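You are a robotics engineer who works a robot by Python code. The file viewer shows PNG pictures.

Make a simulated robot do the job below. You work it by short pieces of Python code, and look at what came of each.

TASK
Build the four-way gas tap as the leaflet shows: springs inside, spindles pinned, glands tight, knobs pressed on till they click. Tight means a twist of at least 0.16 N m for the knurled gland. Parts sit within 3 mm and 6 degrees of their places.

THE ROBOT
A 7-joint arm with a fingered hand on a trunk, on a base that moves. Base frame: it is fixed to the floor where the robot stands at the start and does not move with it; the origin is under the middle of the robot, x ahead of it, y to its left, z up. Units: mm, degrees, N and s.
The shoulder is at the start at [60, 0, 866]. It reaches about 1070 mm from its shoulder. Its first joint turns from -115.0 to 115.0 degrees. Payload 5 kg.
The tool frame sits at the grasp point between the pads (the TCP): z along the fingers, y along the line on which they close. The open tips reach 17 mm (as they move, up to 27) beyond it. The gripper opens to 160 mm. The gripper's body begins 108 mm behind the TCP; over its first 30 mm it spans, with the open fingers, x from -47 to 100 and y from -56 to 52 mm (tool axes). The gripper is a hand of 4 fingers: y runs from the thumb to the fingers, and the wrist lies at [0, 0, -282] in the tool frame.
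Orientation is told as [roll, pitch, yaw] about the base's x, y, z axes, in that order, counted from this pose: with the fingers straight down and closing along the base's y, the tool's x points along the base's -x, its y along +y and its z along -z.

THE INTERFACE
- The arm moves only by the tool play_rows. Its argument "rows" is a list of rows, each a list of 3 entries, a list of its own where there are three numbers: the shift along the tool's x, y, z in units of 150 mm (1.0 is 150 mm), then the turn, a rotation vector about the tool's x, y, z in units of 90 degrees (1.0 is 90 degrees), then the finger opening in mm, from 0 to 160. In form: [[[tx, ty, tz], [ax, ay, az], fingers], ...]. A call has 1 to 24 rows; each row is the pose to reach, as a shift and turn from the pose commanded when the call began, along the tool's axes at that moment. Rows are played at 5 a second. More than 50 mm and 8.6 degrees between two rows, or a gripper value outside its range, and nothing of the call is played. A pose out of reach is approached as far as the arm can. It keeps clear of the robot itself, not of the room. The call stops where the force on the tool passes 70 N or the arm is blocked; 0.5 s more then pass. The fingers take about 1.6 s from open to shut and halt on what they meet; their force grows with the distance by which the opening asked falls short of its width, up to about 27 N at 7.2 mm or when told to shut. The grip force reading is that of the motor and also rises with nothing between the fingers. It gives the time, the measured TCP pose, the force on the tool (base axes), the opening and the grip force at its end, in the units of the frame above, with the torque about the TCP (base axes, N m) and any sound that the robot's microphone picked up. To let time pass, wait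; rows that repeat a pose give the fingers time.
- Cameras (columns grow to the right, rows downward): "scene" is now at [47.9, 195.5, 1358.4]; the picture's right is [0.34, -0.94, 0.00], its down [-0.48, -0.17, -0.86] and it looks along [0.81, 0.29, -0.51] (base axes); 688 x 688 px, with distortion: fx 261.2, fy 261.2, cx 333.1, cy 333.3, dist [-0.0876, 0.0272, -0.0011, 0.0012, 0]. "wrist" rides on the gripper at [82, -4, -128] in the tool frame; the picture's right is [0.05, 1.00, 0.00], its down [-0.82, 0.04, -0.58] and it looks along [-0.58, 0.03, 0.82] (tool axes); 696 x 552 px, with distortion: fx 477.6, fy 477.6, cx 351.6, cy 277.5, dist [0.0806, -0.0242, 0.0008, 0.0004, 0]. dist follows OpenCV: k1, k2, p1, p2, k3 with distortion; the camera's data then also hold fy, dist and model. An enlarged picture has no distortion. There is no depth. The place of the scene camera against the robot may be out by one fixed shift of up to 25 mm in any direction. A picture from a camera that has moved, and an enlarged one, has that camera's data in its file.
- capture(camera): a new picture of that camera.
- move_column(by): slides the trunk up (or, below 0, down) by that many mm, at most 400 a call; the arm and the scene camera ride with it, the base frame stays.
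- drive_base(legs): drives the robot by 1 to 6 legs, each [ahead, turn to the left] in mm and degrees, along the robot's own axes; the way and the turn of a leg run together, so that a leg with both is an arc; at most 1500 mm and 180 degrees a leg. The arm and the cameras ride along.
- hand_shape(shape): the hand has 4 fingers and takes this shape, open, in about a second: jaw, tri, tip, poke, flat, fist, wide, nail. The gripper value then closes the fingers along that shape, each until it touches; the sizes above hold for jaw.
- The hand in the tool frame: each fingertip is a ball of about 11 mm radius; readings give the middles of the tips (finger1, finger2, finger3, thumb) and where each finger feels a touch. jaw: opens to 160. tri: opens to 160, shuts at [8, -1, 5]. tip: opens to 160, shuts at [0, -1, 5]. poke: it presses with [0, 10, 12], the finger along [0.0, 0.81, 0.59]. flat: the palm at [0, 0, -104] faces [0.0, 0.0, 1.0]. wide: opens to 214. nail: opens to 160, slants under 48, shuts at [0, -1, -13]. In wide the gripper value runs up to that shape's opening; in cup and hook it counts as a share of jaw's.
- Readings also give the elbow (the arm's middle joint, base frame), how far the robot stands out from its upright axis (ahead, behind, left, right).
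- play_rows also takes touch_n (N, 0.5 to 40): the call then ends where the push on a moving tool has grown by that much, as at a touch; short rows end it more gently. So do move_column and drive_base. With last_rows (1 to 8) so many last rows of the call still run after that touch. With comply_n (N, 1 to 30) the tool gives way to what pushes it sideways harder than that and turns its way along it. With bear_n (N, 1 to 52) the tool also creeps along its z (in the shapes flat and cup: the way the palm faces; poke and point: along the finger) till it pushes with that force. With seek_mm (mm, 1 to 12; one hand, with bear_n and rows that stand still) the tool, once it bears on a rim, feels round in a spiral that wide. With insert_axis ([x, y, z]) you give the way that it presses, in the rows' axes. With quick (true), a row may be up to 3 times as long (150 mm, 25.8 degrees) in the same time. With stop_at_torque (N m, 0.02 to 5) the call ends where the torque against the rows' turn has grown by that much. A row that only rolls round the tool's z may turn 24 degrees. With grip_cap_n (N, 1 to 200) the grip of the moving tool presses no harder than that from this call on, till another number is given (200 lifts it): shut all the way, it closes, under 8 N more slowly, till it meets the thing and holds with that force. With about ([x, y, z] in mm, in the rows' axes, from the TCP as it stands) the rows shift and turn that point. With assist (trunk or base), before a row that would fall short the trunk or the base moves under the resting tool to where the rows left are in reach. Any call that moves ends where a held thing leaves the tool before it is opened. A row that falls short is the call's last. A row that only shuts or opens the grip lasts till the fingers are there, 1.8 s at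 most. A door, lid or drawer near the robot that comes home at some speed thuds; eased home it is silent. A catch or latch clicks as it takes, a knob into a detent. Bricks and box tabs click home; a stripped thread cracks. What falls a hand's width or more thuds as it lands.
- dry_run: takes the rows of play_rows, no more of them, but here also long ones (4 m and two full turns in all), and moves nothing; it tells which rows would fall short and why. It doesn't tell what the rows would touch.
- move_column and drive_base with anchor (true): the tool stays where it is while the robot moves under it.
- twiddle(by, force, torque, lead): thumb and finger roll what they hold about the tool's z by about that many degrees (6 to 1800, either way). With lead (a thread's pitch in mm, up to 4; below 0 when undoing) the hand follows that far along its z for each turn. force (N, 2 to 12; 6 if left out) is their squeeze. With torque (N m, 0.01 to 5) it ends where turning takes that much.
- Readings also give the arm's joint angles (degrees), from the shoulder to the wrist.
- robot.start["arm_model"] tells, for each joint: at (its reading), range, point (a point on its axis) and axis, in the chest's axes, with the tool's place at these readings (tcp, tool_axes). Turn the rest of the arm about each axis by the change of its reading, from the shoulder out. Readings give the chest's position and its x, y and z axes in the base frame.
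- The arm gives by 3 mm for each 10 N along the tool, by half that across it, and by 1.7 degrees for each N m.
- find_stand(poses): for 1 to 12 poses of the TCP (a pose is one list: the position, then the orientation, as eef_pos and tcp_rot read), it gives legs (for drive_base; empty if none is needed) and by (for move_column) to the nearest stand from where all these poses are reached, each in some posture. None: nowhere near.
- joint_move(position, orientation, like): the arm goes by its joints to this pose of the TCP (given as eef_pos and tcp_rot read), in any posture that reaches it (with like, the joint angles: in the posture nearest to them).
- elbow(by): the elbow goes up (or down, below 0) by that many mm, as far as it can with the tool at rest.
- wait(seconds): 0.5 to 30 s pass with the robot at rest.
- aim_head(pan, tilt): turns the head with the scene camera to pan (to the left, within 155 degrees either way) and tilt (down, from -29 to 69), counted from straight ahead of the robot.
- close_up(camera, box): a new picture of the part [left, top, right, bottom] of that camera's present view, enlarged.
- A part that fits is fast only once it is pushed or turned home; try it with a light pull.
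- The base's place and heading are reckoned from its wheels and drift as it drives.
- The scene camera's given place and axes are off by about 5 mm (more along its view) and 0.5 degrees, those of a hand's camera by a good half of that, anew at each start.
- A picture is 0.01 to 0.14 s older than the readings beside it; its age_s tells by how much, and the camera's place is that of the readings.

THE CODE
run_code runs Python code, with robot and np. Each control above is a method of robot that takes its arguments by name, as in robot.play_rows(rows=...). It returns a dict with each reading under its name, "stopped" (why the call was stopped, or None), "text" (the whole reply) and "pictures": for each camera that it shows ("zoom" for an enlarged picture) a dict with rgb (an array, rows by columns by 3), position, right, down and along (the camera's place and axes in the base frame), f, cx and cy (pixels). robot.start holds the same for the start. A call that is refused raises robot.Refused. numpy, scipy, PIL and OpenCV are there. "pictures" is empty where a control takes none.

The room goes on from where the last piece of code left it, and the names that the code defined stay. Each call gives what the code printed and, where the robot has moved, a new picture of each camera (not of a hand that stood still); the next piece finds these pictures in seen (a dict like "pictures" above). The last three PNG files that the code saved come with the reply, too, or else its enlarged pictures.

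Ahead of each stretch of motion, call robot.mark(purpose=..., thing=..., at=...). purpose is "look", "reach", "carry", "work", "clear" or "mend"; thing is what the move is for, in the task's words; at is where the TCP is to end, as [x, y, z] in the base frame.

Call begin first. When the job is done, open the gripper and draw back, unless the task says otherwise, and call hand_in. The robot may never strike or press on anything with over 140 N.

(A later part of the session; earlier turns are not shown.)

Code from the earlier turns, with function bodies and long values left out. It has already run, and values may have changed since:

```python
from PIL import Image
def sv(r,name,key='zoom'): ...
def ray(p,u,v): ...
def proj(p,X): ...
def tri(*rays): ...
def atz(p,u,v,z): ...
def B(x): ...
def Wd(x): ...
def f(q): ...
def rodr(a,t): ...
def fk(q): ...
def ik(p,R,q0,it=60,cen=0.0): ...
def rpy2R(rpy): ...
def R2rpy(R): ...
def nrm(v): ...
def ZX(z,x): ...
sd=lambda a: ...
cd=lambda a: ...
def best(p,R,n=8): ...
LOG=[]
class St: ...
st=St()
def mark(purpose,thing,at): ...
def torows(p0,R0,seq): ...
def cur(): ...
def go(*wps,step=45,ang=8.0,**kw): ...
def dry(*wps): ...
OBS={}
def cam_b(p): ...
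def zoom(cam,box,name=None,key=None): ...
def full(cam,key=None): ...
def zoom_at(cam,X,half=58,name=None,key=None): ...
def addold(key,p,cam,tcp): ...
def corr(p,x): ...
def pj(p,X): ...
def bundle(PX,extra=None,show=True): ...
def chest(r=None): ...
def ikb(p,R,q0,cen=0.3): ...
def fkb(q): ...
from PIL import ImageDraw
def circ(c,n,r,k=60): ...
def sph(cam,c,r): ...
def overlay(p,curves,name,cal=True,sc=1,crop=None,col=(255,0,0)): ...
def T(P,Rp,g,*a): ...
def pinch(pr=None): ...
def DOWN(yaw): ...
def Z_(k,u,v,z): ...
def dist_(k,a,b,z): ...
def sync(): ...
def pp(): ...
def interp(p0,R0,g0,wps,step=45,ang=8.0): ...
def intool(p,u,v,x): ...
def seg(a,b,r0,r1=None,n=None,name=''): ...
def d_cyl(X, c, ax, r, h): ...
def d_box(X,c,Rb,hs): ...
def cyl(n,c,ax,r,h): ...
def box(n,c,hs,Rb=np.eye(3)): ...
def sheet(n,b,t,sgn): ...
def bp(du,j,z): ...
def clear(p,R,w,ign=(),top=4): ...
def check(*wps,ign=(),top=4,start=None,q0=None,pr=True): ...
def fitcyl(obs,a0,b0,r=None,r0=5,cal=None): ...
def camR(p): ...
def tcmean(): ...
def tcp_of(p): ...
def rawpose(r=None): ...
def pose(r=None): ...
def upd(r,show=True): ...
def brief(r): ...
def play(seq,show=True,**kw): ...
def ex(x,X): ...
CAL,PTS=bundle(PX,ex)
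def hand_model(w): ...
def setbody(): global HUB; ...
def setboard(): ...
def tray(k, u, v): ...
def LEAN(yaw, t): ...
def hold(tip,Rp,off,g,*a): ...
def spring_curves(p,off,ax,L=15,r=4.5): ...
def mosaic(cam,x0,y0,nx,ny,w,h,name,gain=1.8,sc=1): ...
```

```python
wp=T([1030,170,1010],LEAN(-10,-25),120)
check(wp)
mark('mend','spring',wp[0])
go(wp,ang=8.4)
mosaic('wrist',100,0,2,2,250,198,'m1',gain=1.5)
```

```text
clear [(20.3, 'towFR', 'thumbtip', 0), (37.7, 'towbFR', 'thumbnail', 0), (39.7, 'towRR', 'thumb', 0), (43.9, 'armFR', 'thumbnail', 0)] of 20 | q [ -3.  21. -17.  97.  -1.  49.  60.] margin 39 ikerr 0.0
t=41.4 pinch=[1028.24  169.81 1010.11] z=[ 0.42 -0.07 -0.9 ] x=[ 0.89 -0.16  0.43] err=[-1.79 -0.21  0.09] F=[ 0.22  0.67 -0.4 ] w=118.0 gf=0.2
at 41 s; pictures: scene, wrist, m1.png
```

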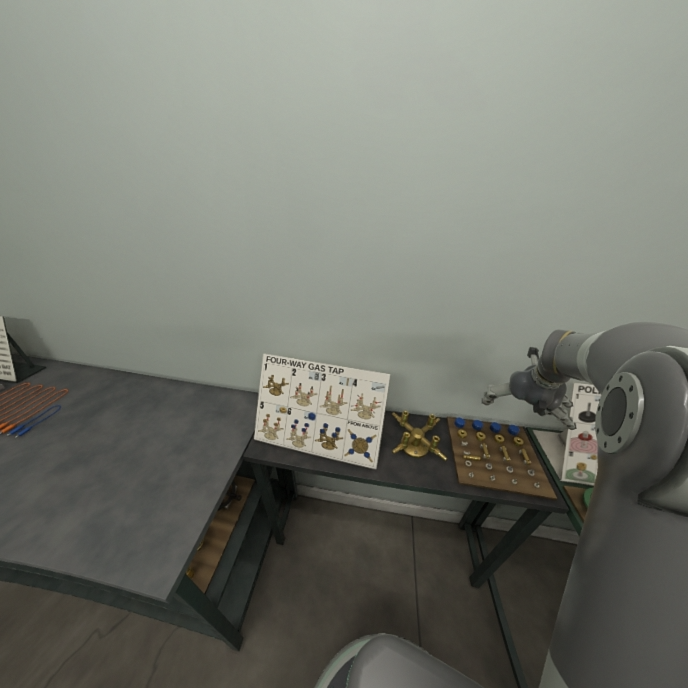

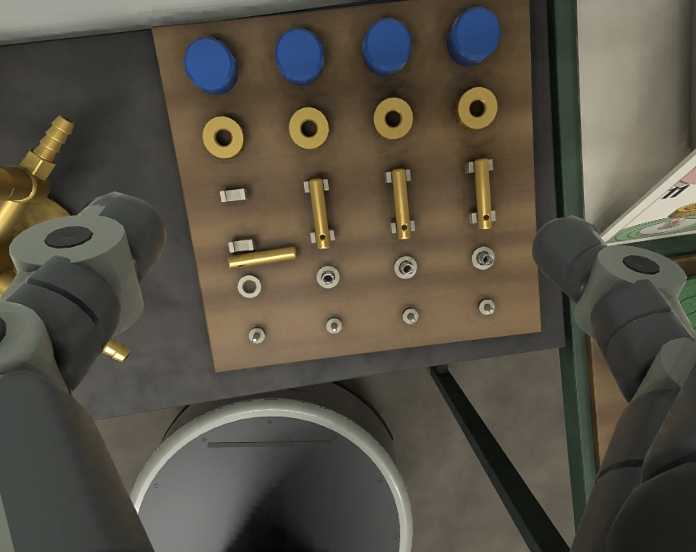

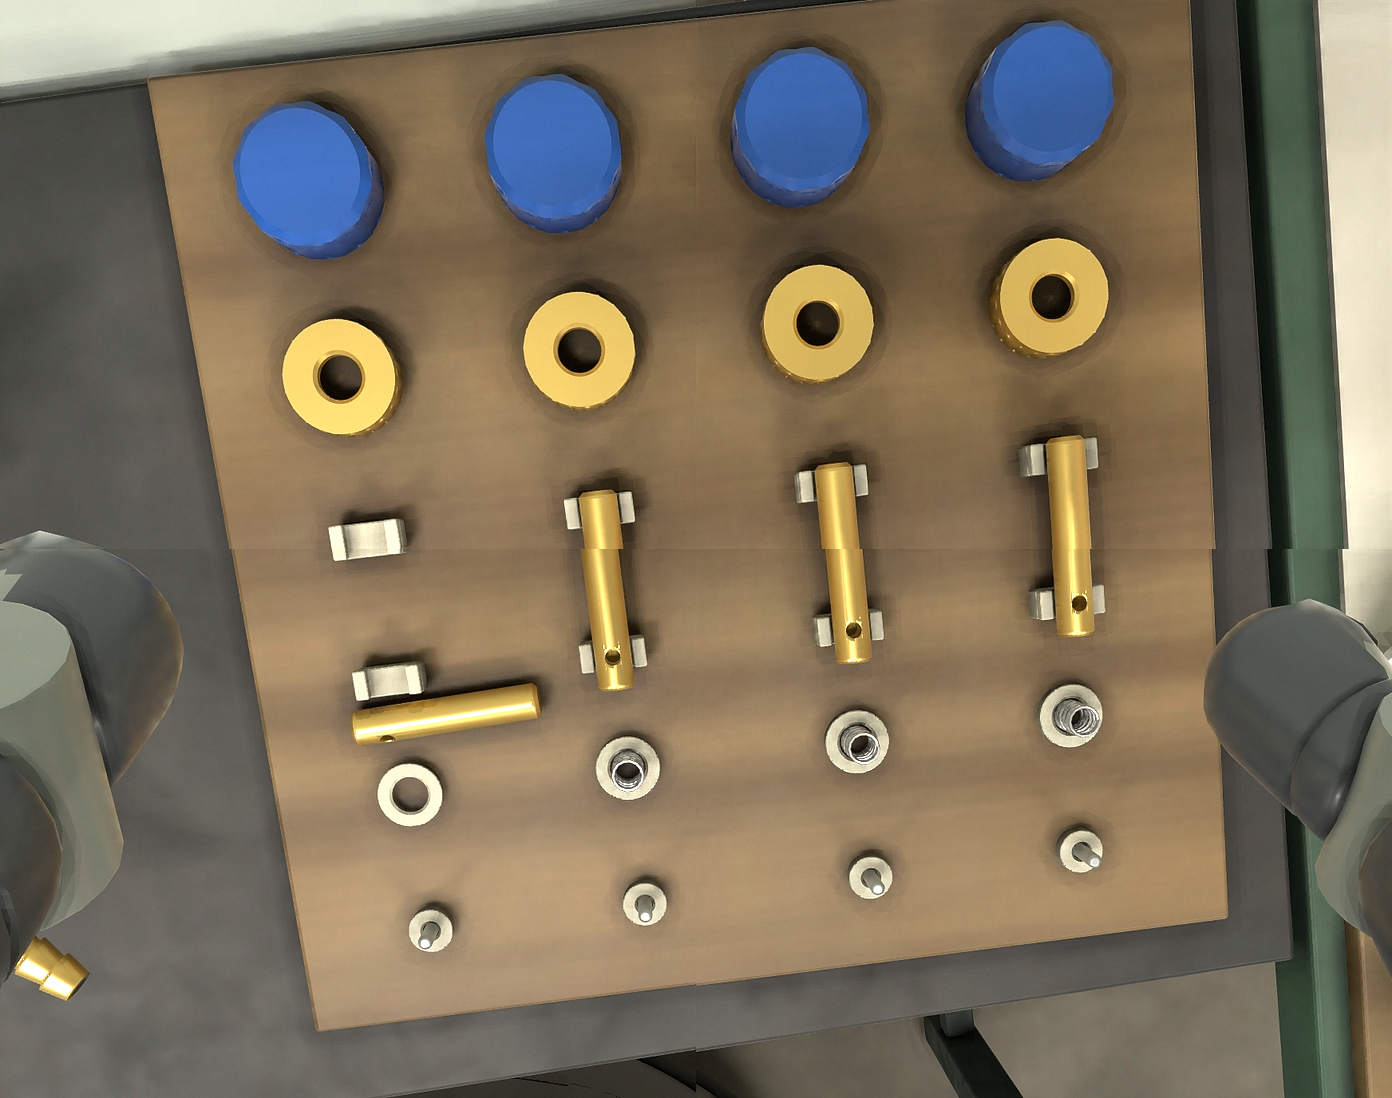

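```python
for i in range(2):
    for j in range(2): OBS[f'ov{i}{j}']=OBS[f'm1{i}{j}']
mosaic('wrist',90,350,3,2,130,103,'m1',gain=1.5,sc=.9)
mosaic('wrist',400,330,2,2,120,110,'m2',gain=1.8)
mosaic('scene',460,490,1,2,115,99,'m3')
```

```text
Traceback (most recent call last):
  File "code38", line 4, in <module>
    mosaic('wrist',90,350,3,2,130,103,'m1',gain=1.5,sc=.9)
    ~~~~~~^^^^^^^^^^^^^^^^^^^^^^^^^^^^^^^^^^^^^^^^^^^^^^^^
  File "code35", line 5, in mosaic
    rows.append(np.hstack([zoom(cam,[x0+i*w,y0+j*h,x0+(i+1)*w,y0+(j+1)*h],None,f'{name}{i}{j}')['rgb'] for i in range(nx)]))
                           ~~~~^^^^^^^^^^^^^^^^^^^^^^^^^^^^^^^^^^^^^^^^^^^^^^^^^^^^^^^^^^^^^^^^
  File "code10", line 8, in zoom
    p=cam_b(robot.close_up(camera=cam,box=[int(b) for b in box])['pictures']['zoom'])
            ~~~~~~~~~~~~~~^^^^^^^^^^^^^^^^^^^^^^^^^^^^^^^^^^^^^^
Refused: 556 is not a number from 0 to 552
at 41 s; pictures: 115_zoom.png, 116_zoom.png, 117_zoom.png
```

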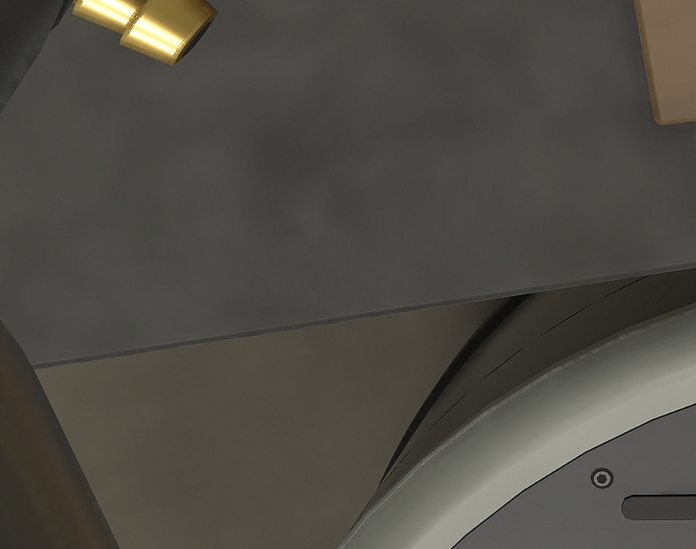

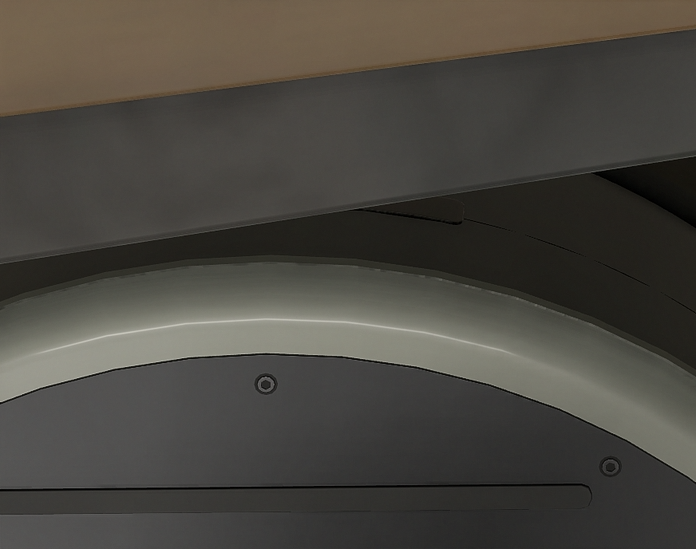

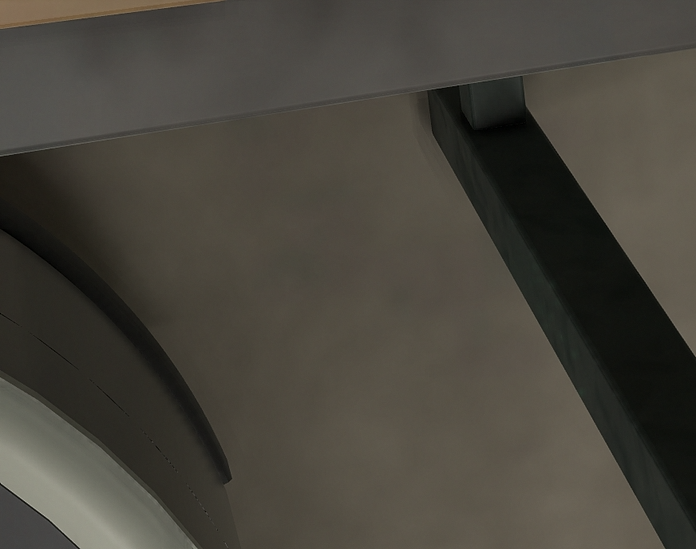

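```python
mosaic('wrist',100,449,2,1,155,103,'m1',gain=1.5)
mosaic('wrist',380,330,2,2,125,110,'m2',gain=1.8)
mosaic('scene',460,490,1,2,115,99,'m3')
```

```text
at 41 s; pictures: m1.png, m2.png, m3.png
```

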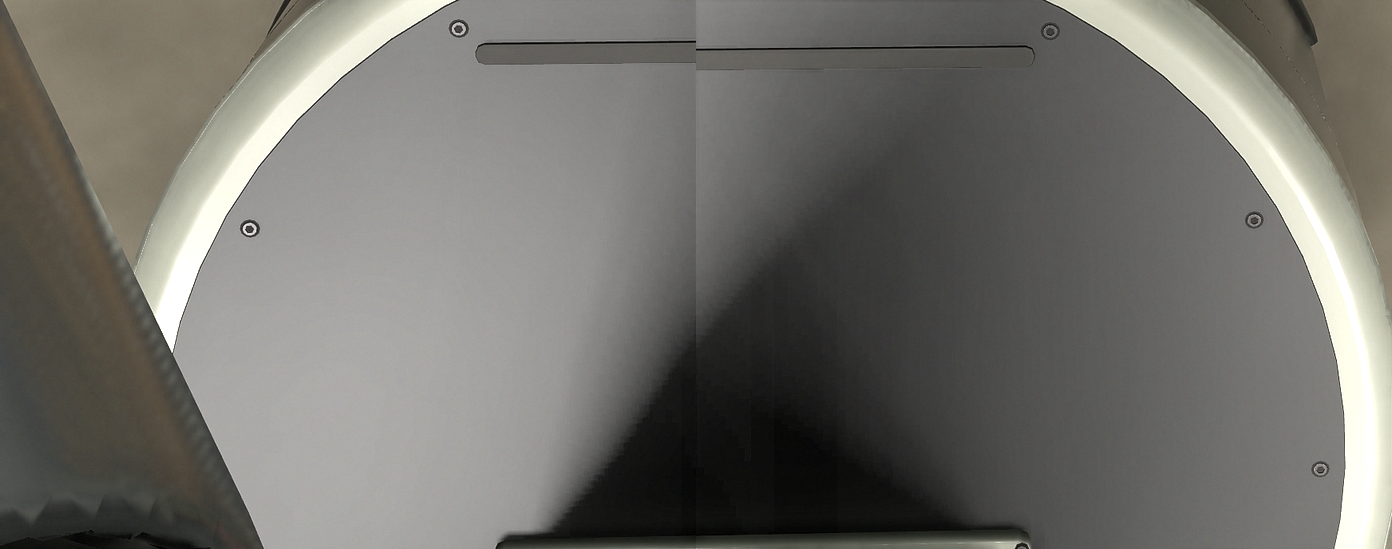

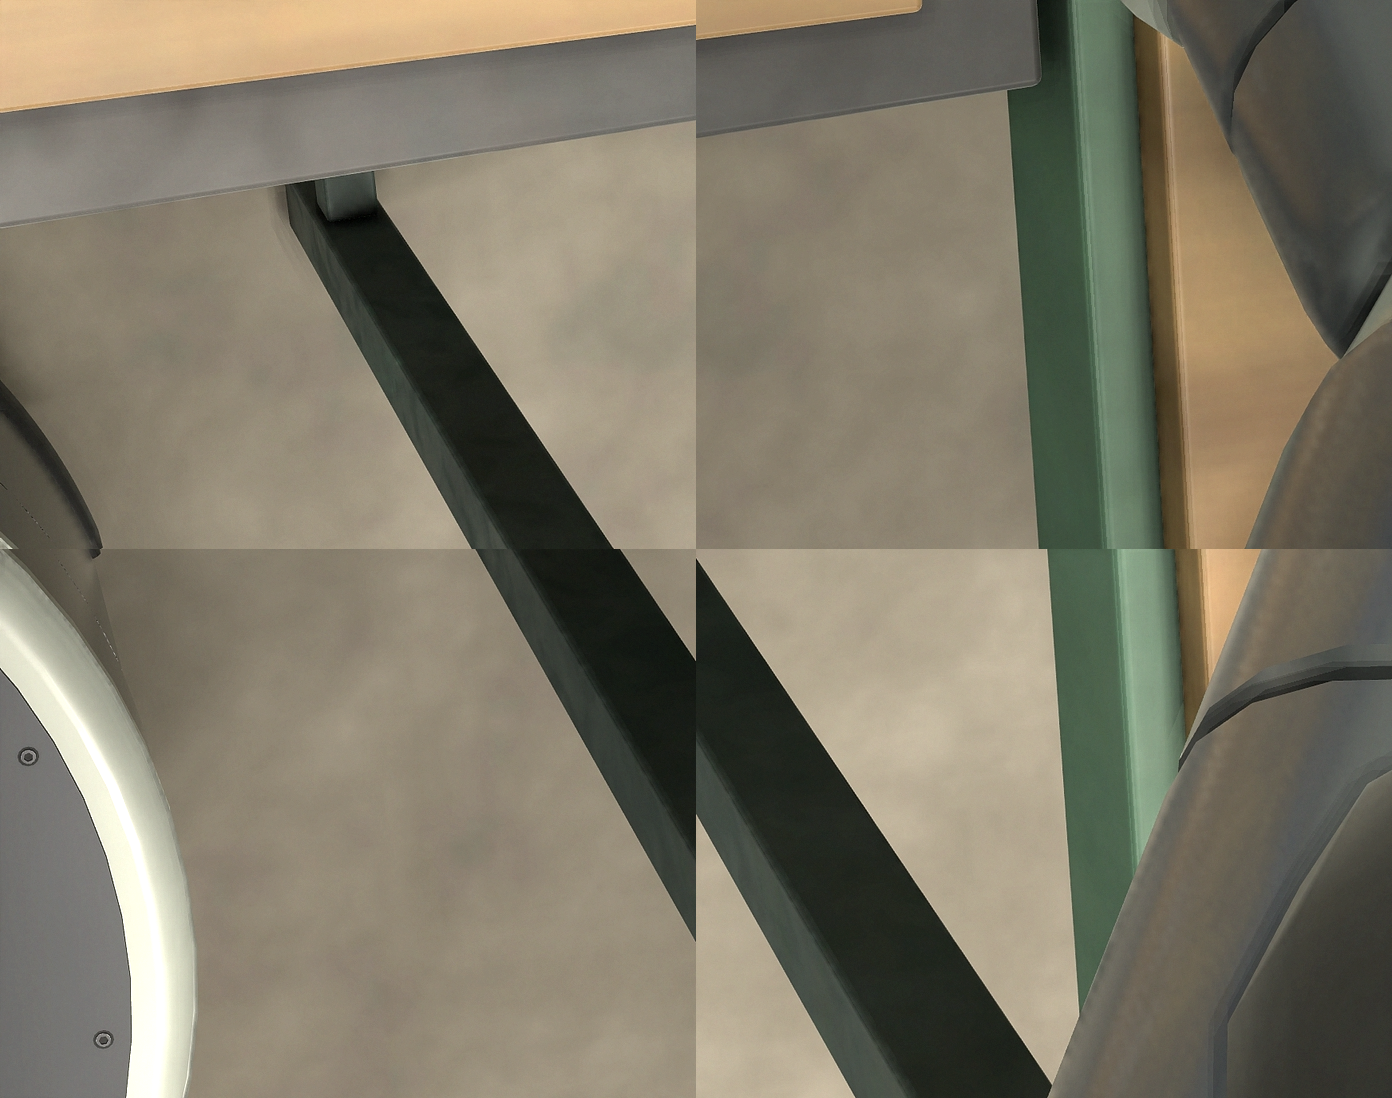

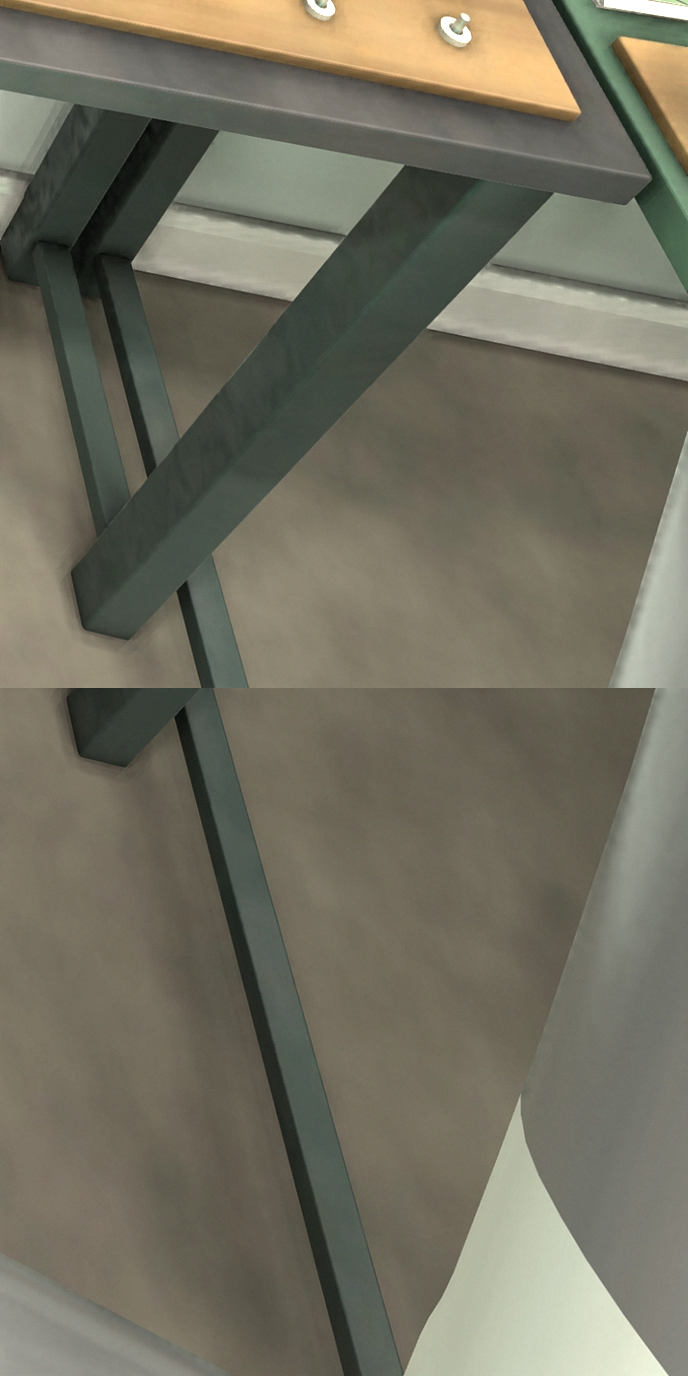

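```python
mark('mend','spring',pose()[0])
st.tgt=None
upd(robot.aim_head(pan=70,tilt=69),False)
p=full('scene');Image.fromarray(p['rgb']).resize((1032,1032),Image.LANCZOS).save('a.png');print(p['position'],p['along'])
```

```text
[ 359.35  622.59 1494.3 ] [ 0.18  0.32 -0.93]
at 43 s; pictures: scene, wrist, a.png
```

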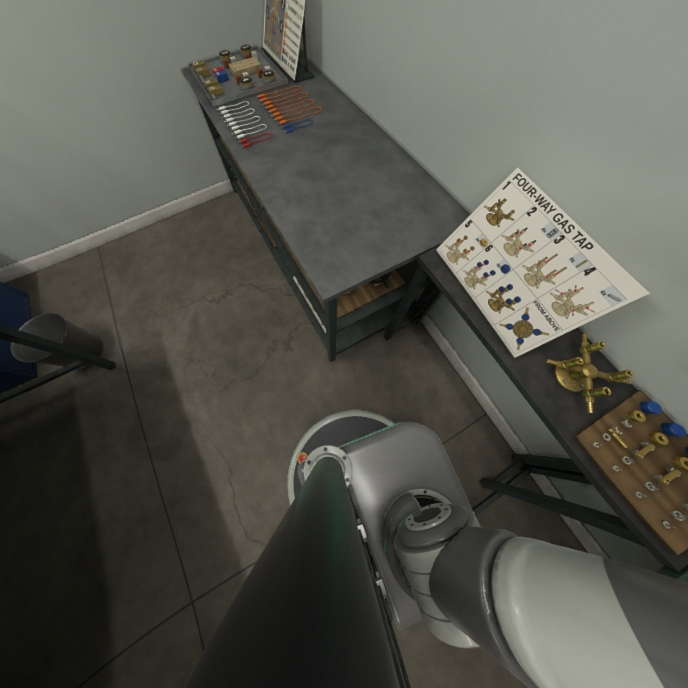

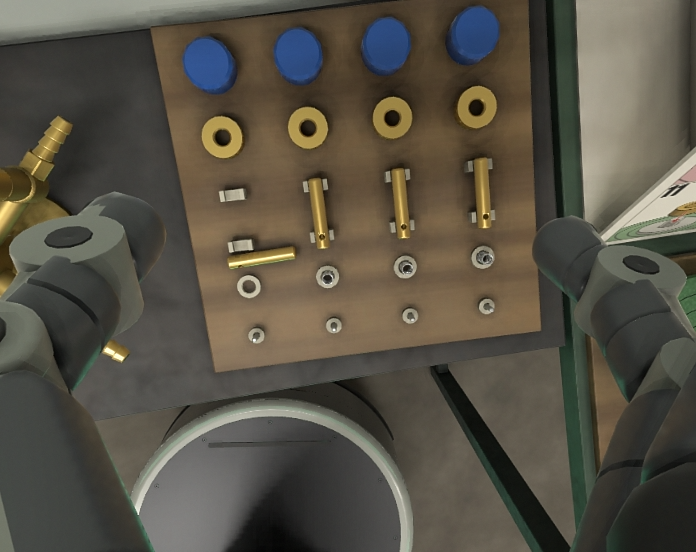

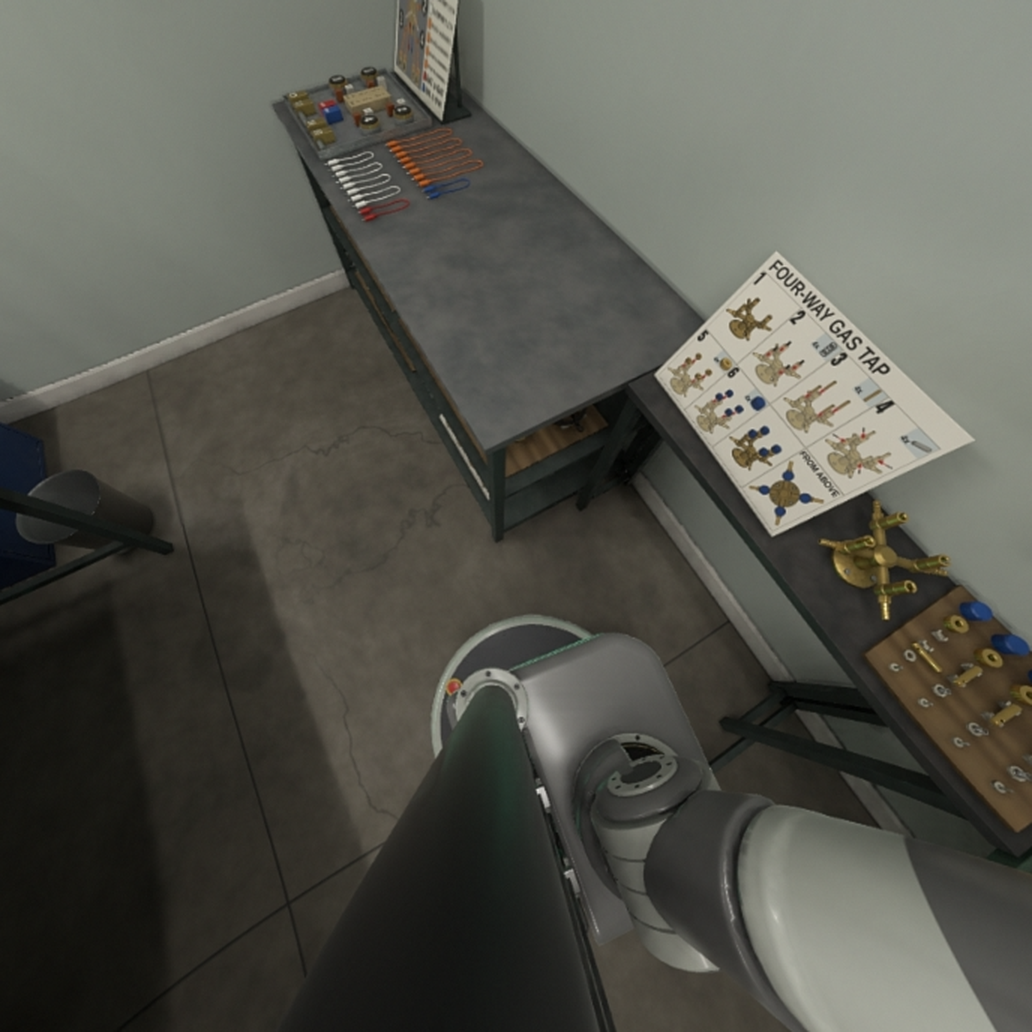

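```python
from scipy import ndimage as ni
def specks(cam,boxes,top=24,name='sp.png'):
    C_=[]
    for b in boxes:
        p=zoom(cam,b);g=p['rgb'].astype(float).mean(2)
        hp=ni.gaussian_filter(g,0.9)-ni.median_filter(g[::3,::3],9).repeat(3,0).repeat(3,1)[:g.shape[0],:g.shape[1]]
        hp=hp/(ni.gaussian_filter(g,8)+15)*100
        e=ni.gaussian_filter(hp**2,3);big=ni.gaussian_filter(hp**2,22)
        gr=ni.gaussian_gradient_magnitude(g,3)/(ni.gaussian_filter(g,8)+15)*100
        ring=(ni.uniform_filter(gr**2,61)*61**2-ni.uniform_filter(gr**2,37)*37**2)/(61**2-37**2)
        sc=e/(ring*60+1.0)
        mx=(sc==ni.maximum_filter(sc,41))
        for y,x in zip(*np.nonzero(mx)):
            if 12<x<g.shape[1]-12 and 12<y<g.shape[0]-12: C_.append((sc[y,x],p,x,y))
    C_.sort(key=lambda c:-c[0]);tiles=[]
    for i,(s,p,x,y) in enumerate(C_[:top]):
        im=Image.fromarray(p['rgb']).crop((x-35,y-35,x+35,y+35)).resize((210,210),Image.LANCZOS)
        a=np.array(im).astype(float);a=np.clip(a*110/a.mean(),0,255).astype(np.uint8);im=Image.fromarray(a);ImageDraw.Draw(im).text((2,2),str(i),fill=(255,0,0));tiles.append(np.array(im))
        print(i,round(s,1),atz(corr(p,CAL),x,y,4).round())
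    while len(tiles)%6: tiles.append(tiles[0]*0)
    Image.fromarray(np.vstack([np.hstack(tiles[i:i+6]) for i in range(0,len(tiles),6)])).save(name)
    return C_
bx=[[x,y,x+115,y+115] for x in range(0,574,95) for y in range(170,574,100)]+[[x,573,x+115,688] for x in range(0,574,95)]
SP=specks('scene',bx)
```

```text
0 101.0 [2460.  788.    4.]
1 41.5 [2341. 1046.    4.]
2 38.3 [2369. 1165.    4.]
3 30.1 [2433.  483.    4.]
4 27.8 [2482. 1096.    4.]
5 20.5 [1980.   49.    4.]
6 20.1 [1979.   48.    4.]
7 17.7 [-925. 1927.    4.]
8 15.6 [2388.  874.    4.]
9 15.6 [2306.  469.    4.]
10 15.1 [2360.  759.    4.]
11 14.8 [-1246.  2384.     4.]
12 14.6 [1779.   54.    4.]
13 14.6 [2252. 1060.    4.]
14 14.5 [-1166.  2168.     4.]
15 14.2 [2098. 1004.    4.]
16 14.2 [2336.  583.    4.]
17 14.0 [-1261.  2017.     4.]
18 13.5 [2335.  582.    4.]
19 13.4 [1849. -191.    4.]
20 13.2 [ 616. 1611.    4.]
21 13.0 [ 616. 1612.    4.]
22 12.9 [ 616. 1612.    4.]
23 12.9 [1778.  248.    4.]
at 43 s; pictures: sp.png
```

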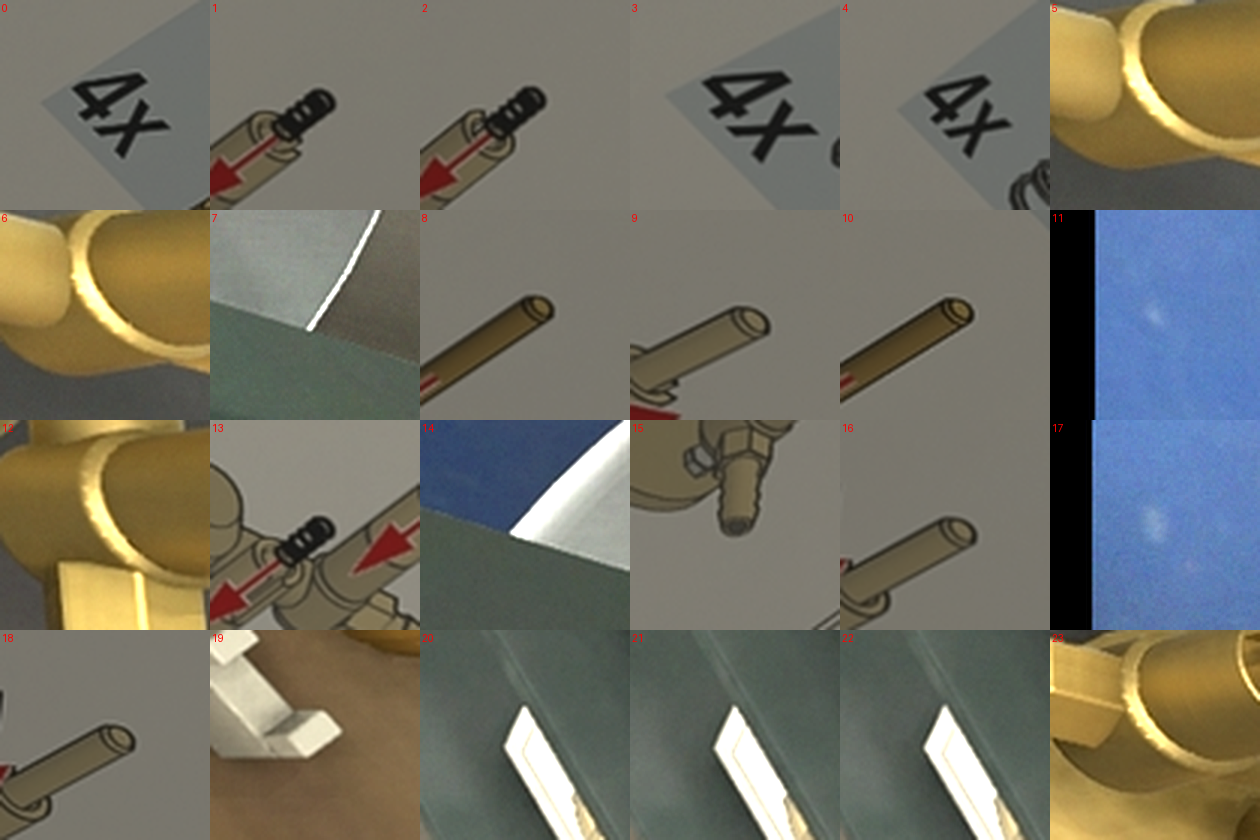

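```python
def showspecks(C_,filt,top=30,name='sp.png'):
    tiles=[];seenp=[]
    for s,p,x,y in C_:
        X=atz(corr(p,CAL),x,y,4)
        if not filt(X) or any(np.linalg.norm(X-q)<25 for q in seenp): continue
        seenp.append(X);i=len(tiles)
        im=Image.fromarray(p['rgb']).crop((x-35,y-35,x+35,y+35)).resize((210,210),Image.LANCZOS)
        a=np.array(im).astype(float);a=np.clip(a*110/a.mean(),0,255).astype(np.uint8);im=Image.fromarray(a);ImageDraw.Draw(im).text((2,2),str(i),fill=(255,0,0));tiles.append(np.array(im))
        print(i,round(s,1),X.round()[:2],end='; ')
        if len(tiles)>=top: break
    while len(tiles)%6: tiles.append(tiles[0]*0)
    Image.fromarray(np.vstack([np.hstack(tiles[i:i+6]) for i in range(0,len(tiles),6)])).save(name)
showspecks(SP,lambda X:-1100<X[0]<1170 and -800<X[1]<2300 and not(X[0]>560 and X[1]>1000))
mosaic('scene',270,310,2,1,115,115,'m1')
zoom('scene',[520,310,660,450],'m2.png');
```

```text
0 17.7 [-925. 1927.]; 1 12.9 [-996. 1883.]; 2 9.6 [-565.  113.]; 3 8.1 [-219.  660.]; 4 8.0 [ 712. -454.]; 5 8.0 [ 780. -121.]; 6 7.8 [549.  29.]; 7 7.4 [305. 371.]; 8 7.3 [948. -45.]; 9 7.3 [-570. 1974.]; 10 7.2 [628.  15.]; 11 7.2 [-568. 1309.]; 12 7.2 [358. 490.]; 13 7.1 [-568. 1456.]; 14 7.1 [ 227. -222.]; 15 7.0 [683.  25.]; 16 7.0 [-570. 2057.]; 17 7.0 [-571. 2120.]; 18 6.9 [-567. 1059.]; 19 6.9 [219. -56.]; 20 6.9 [-777. 1675.]; 21 6.9 [910.  41.]; 22 6.9 [-568. 1494.]; 23 6.8 [-569. 1848.]; 24 6.8 [412.  75.]; 25 6.7 [489.  86.]; 26 6.7 [313. 403.]; 27 6.6 [493.  57.]; 28 6.6 [366. 423.]; 29 6.5 [-571. 2239.];
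at 43 s; pictures: sp.png, m1.png, m2.png
```

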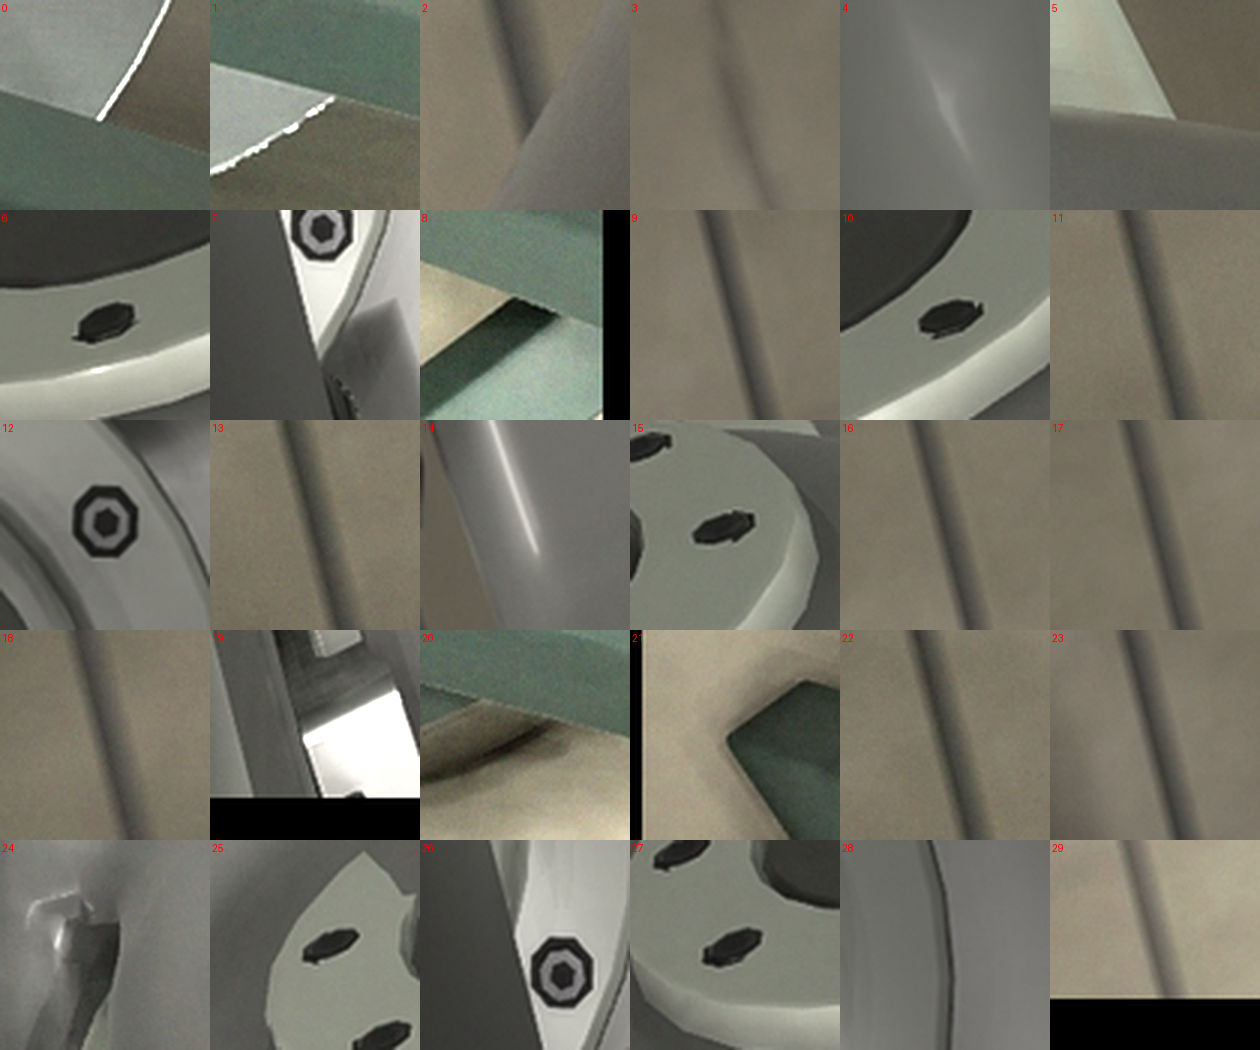

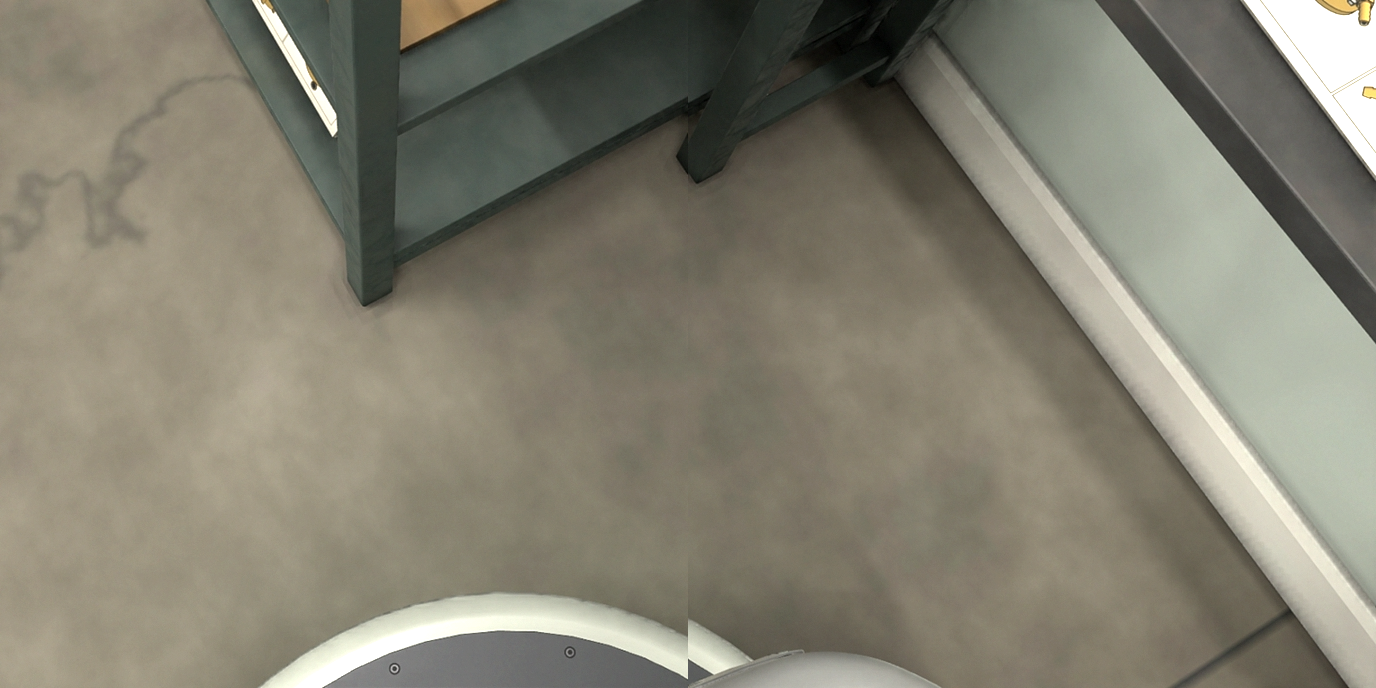

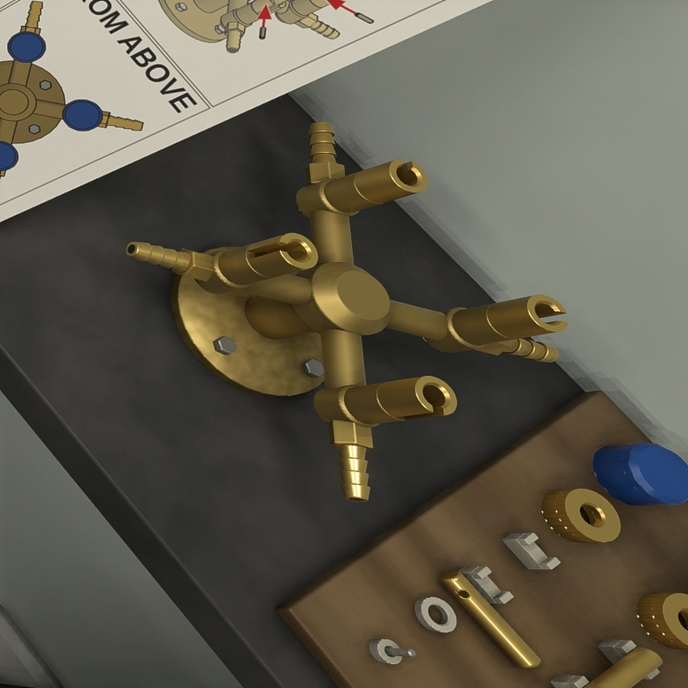

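```python
Image.fromarray(np.clip(OBS['s10']['rgb']*1.5,0,255).astype(np.uint8)).resize((1200,1200),Image.LANCZOS).save('a.png')
mosaic('scene',280,400,2,2,110,110,'m1',gain=1.4)
import os;print(sorted(os.listdir('.'))[:60])
```

```text
['.link', '.mark', '.new', '.shown', 'a.png', 'b.png', 'body.png', 'c.png', 'l1.png', 'l2.png', 'leaf.png', 'm1.png', 'm2.png', 'm3.png', 'now.json', 'parts.png', 'pics', 'printed.txt', 'sp.png', 'w.png']
at 43 s; pictures: a.png, m1.png
```

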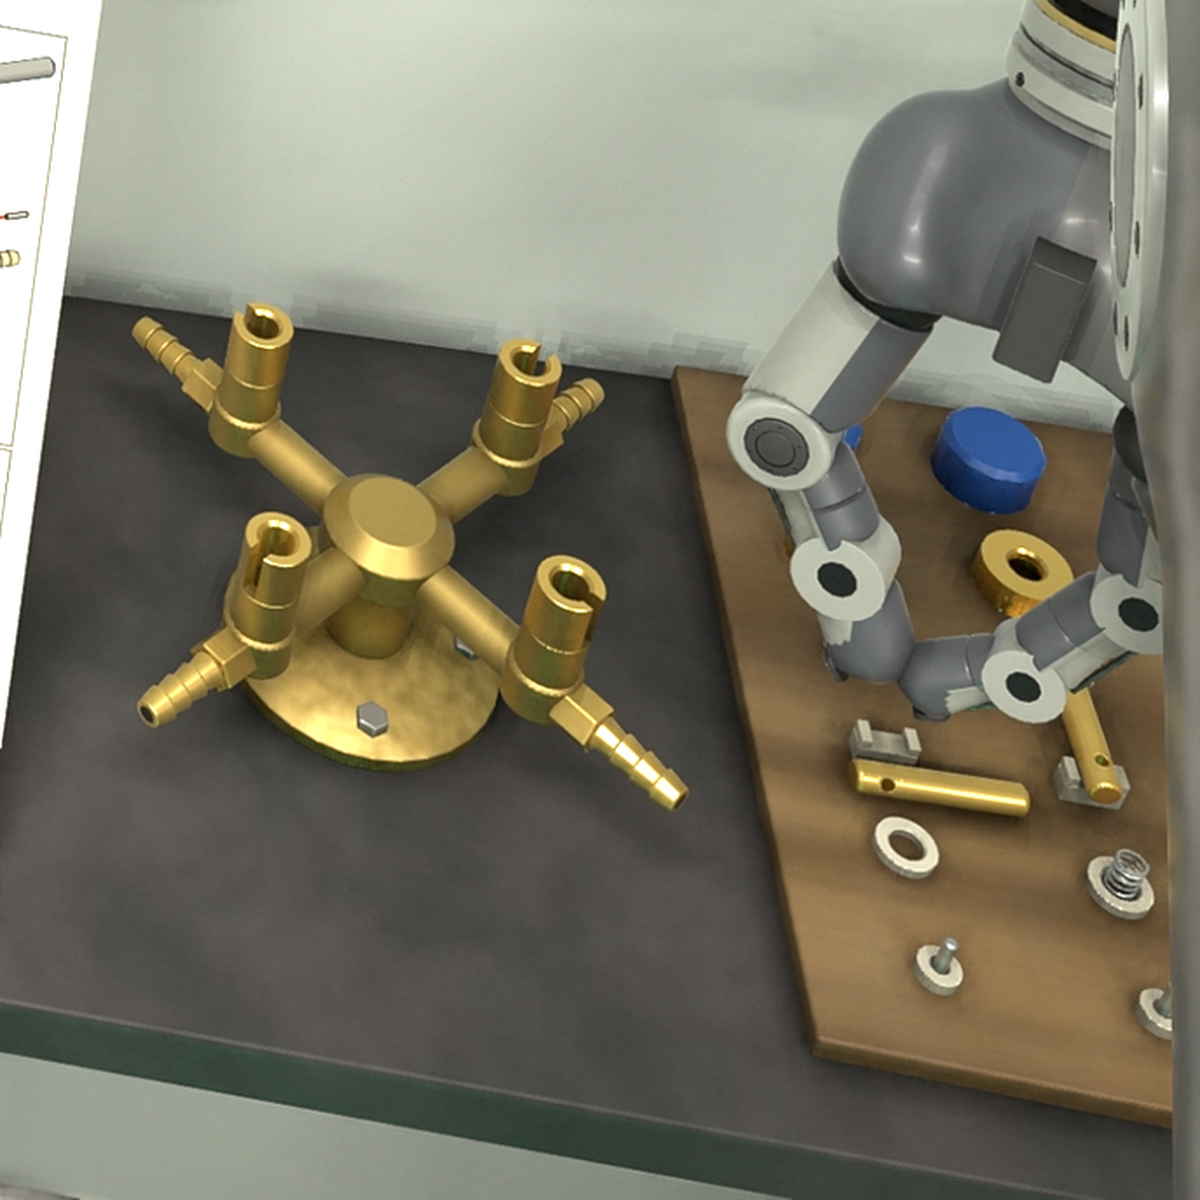

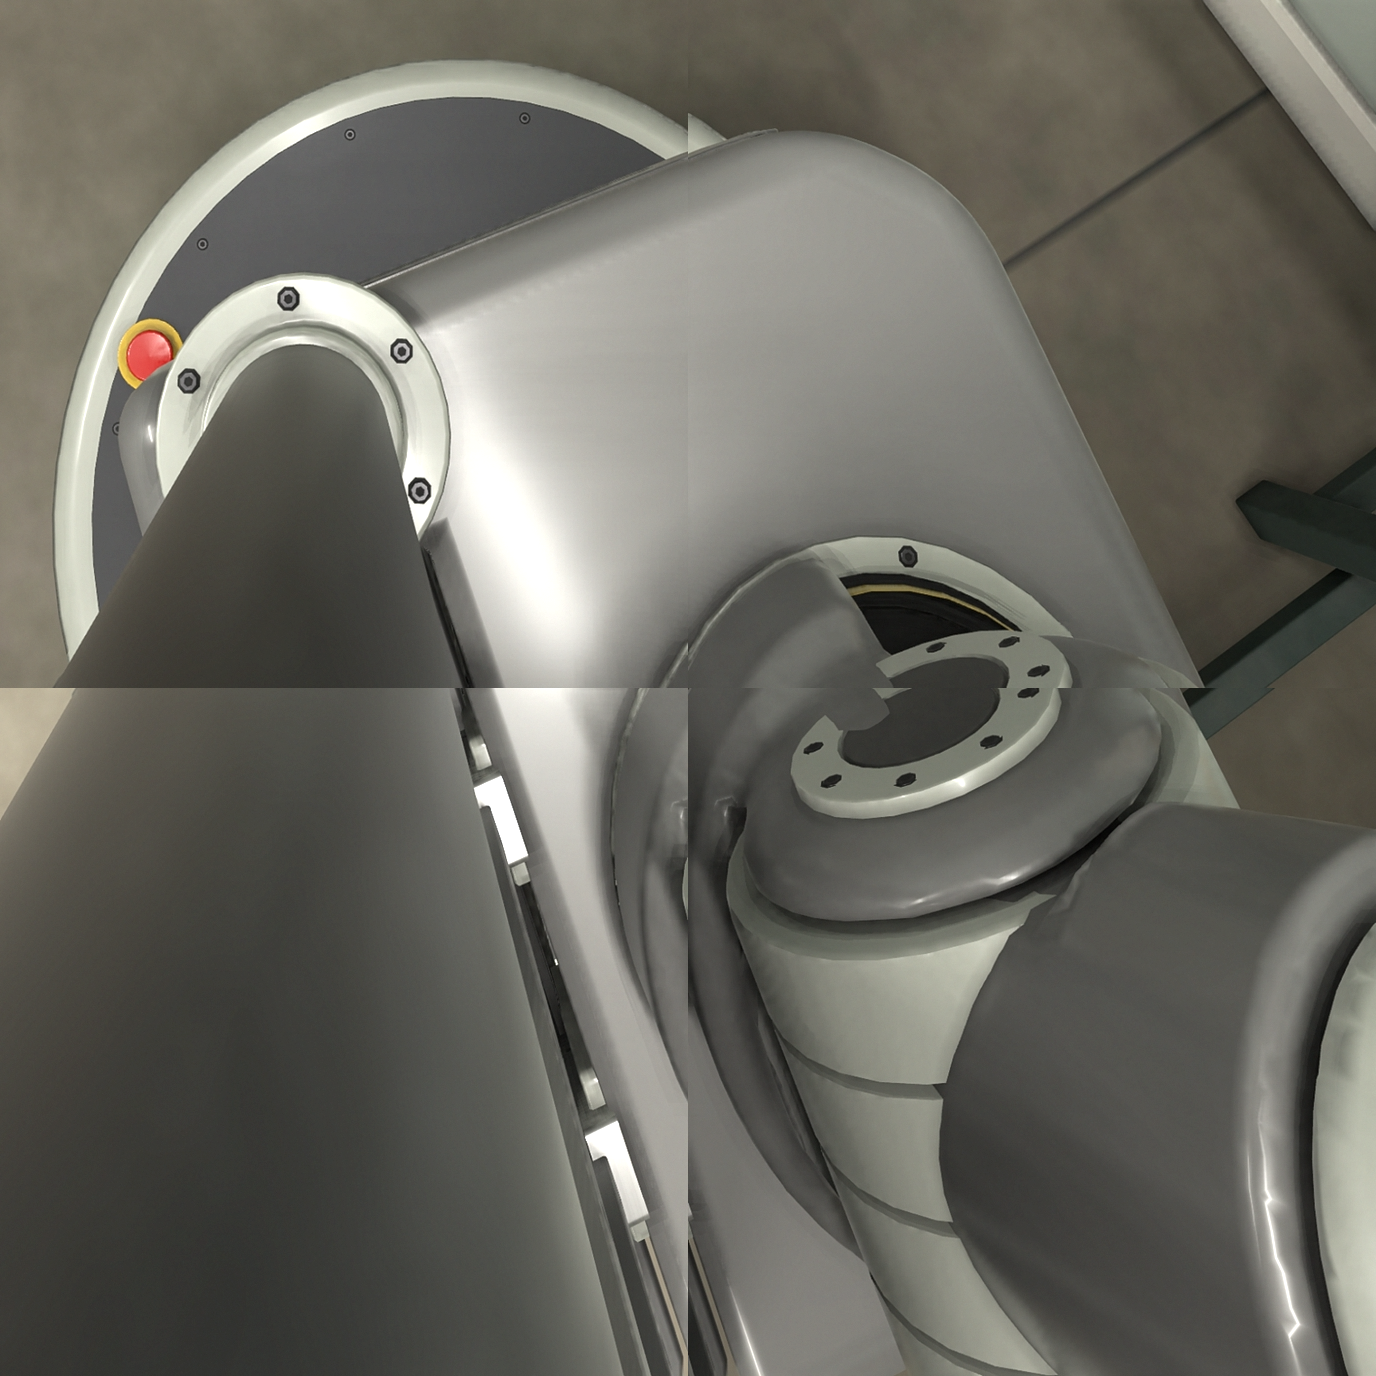

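```python
wp=T([845,330,950],LEAN(-10,-25),140)
check(wp)
mark('mend','spring',wp[0])
go(wp,ang=8.4)
mosaic('wrist',150,150,3,2,135,107,'m1',gain=1.8,sc=.75)
```

```text
clear [(85.2, 'towFR', 'thumbnail', 17), (104.7, 'wall', 'cam', 0), (104.8, 'mop', 'f1', 0), (117.1, 'nozFR', 'thumbnail', 18)] of 31 | q [-16.  -6. -13. 139. -20.  26.  99.] margin 8 ikerr 0.0
t=44.7 pinch=[845.9  329.12 949.24] z=[ 0.42 -0.07 -0.9 ] x=[ 0.89 -0.16  0.43] err=[ 0.86 -0.88 -0.78] F=[-0.29  0.09 -0.9 ] w=138.9 gf=0.2
at 45 s; pictures: scene, wrist, m1.png
```

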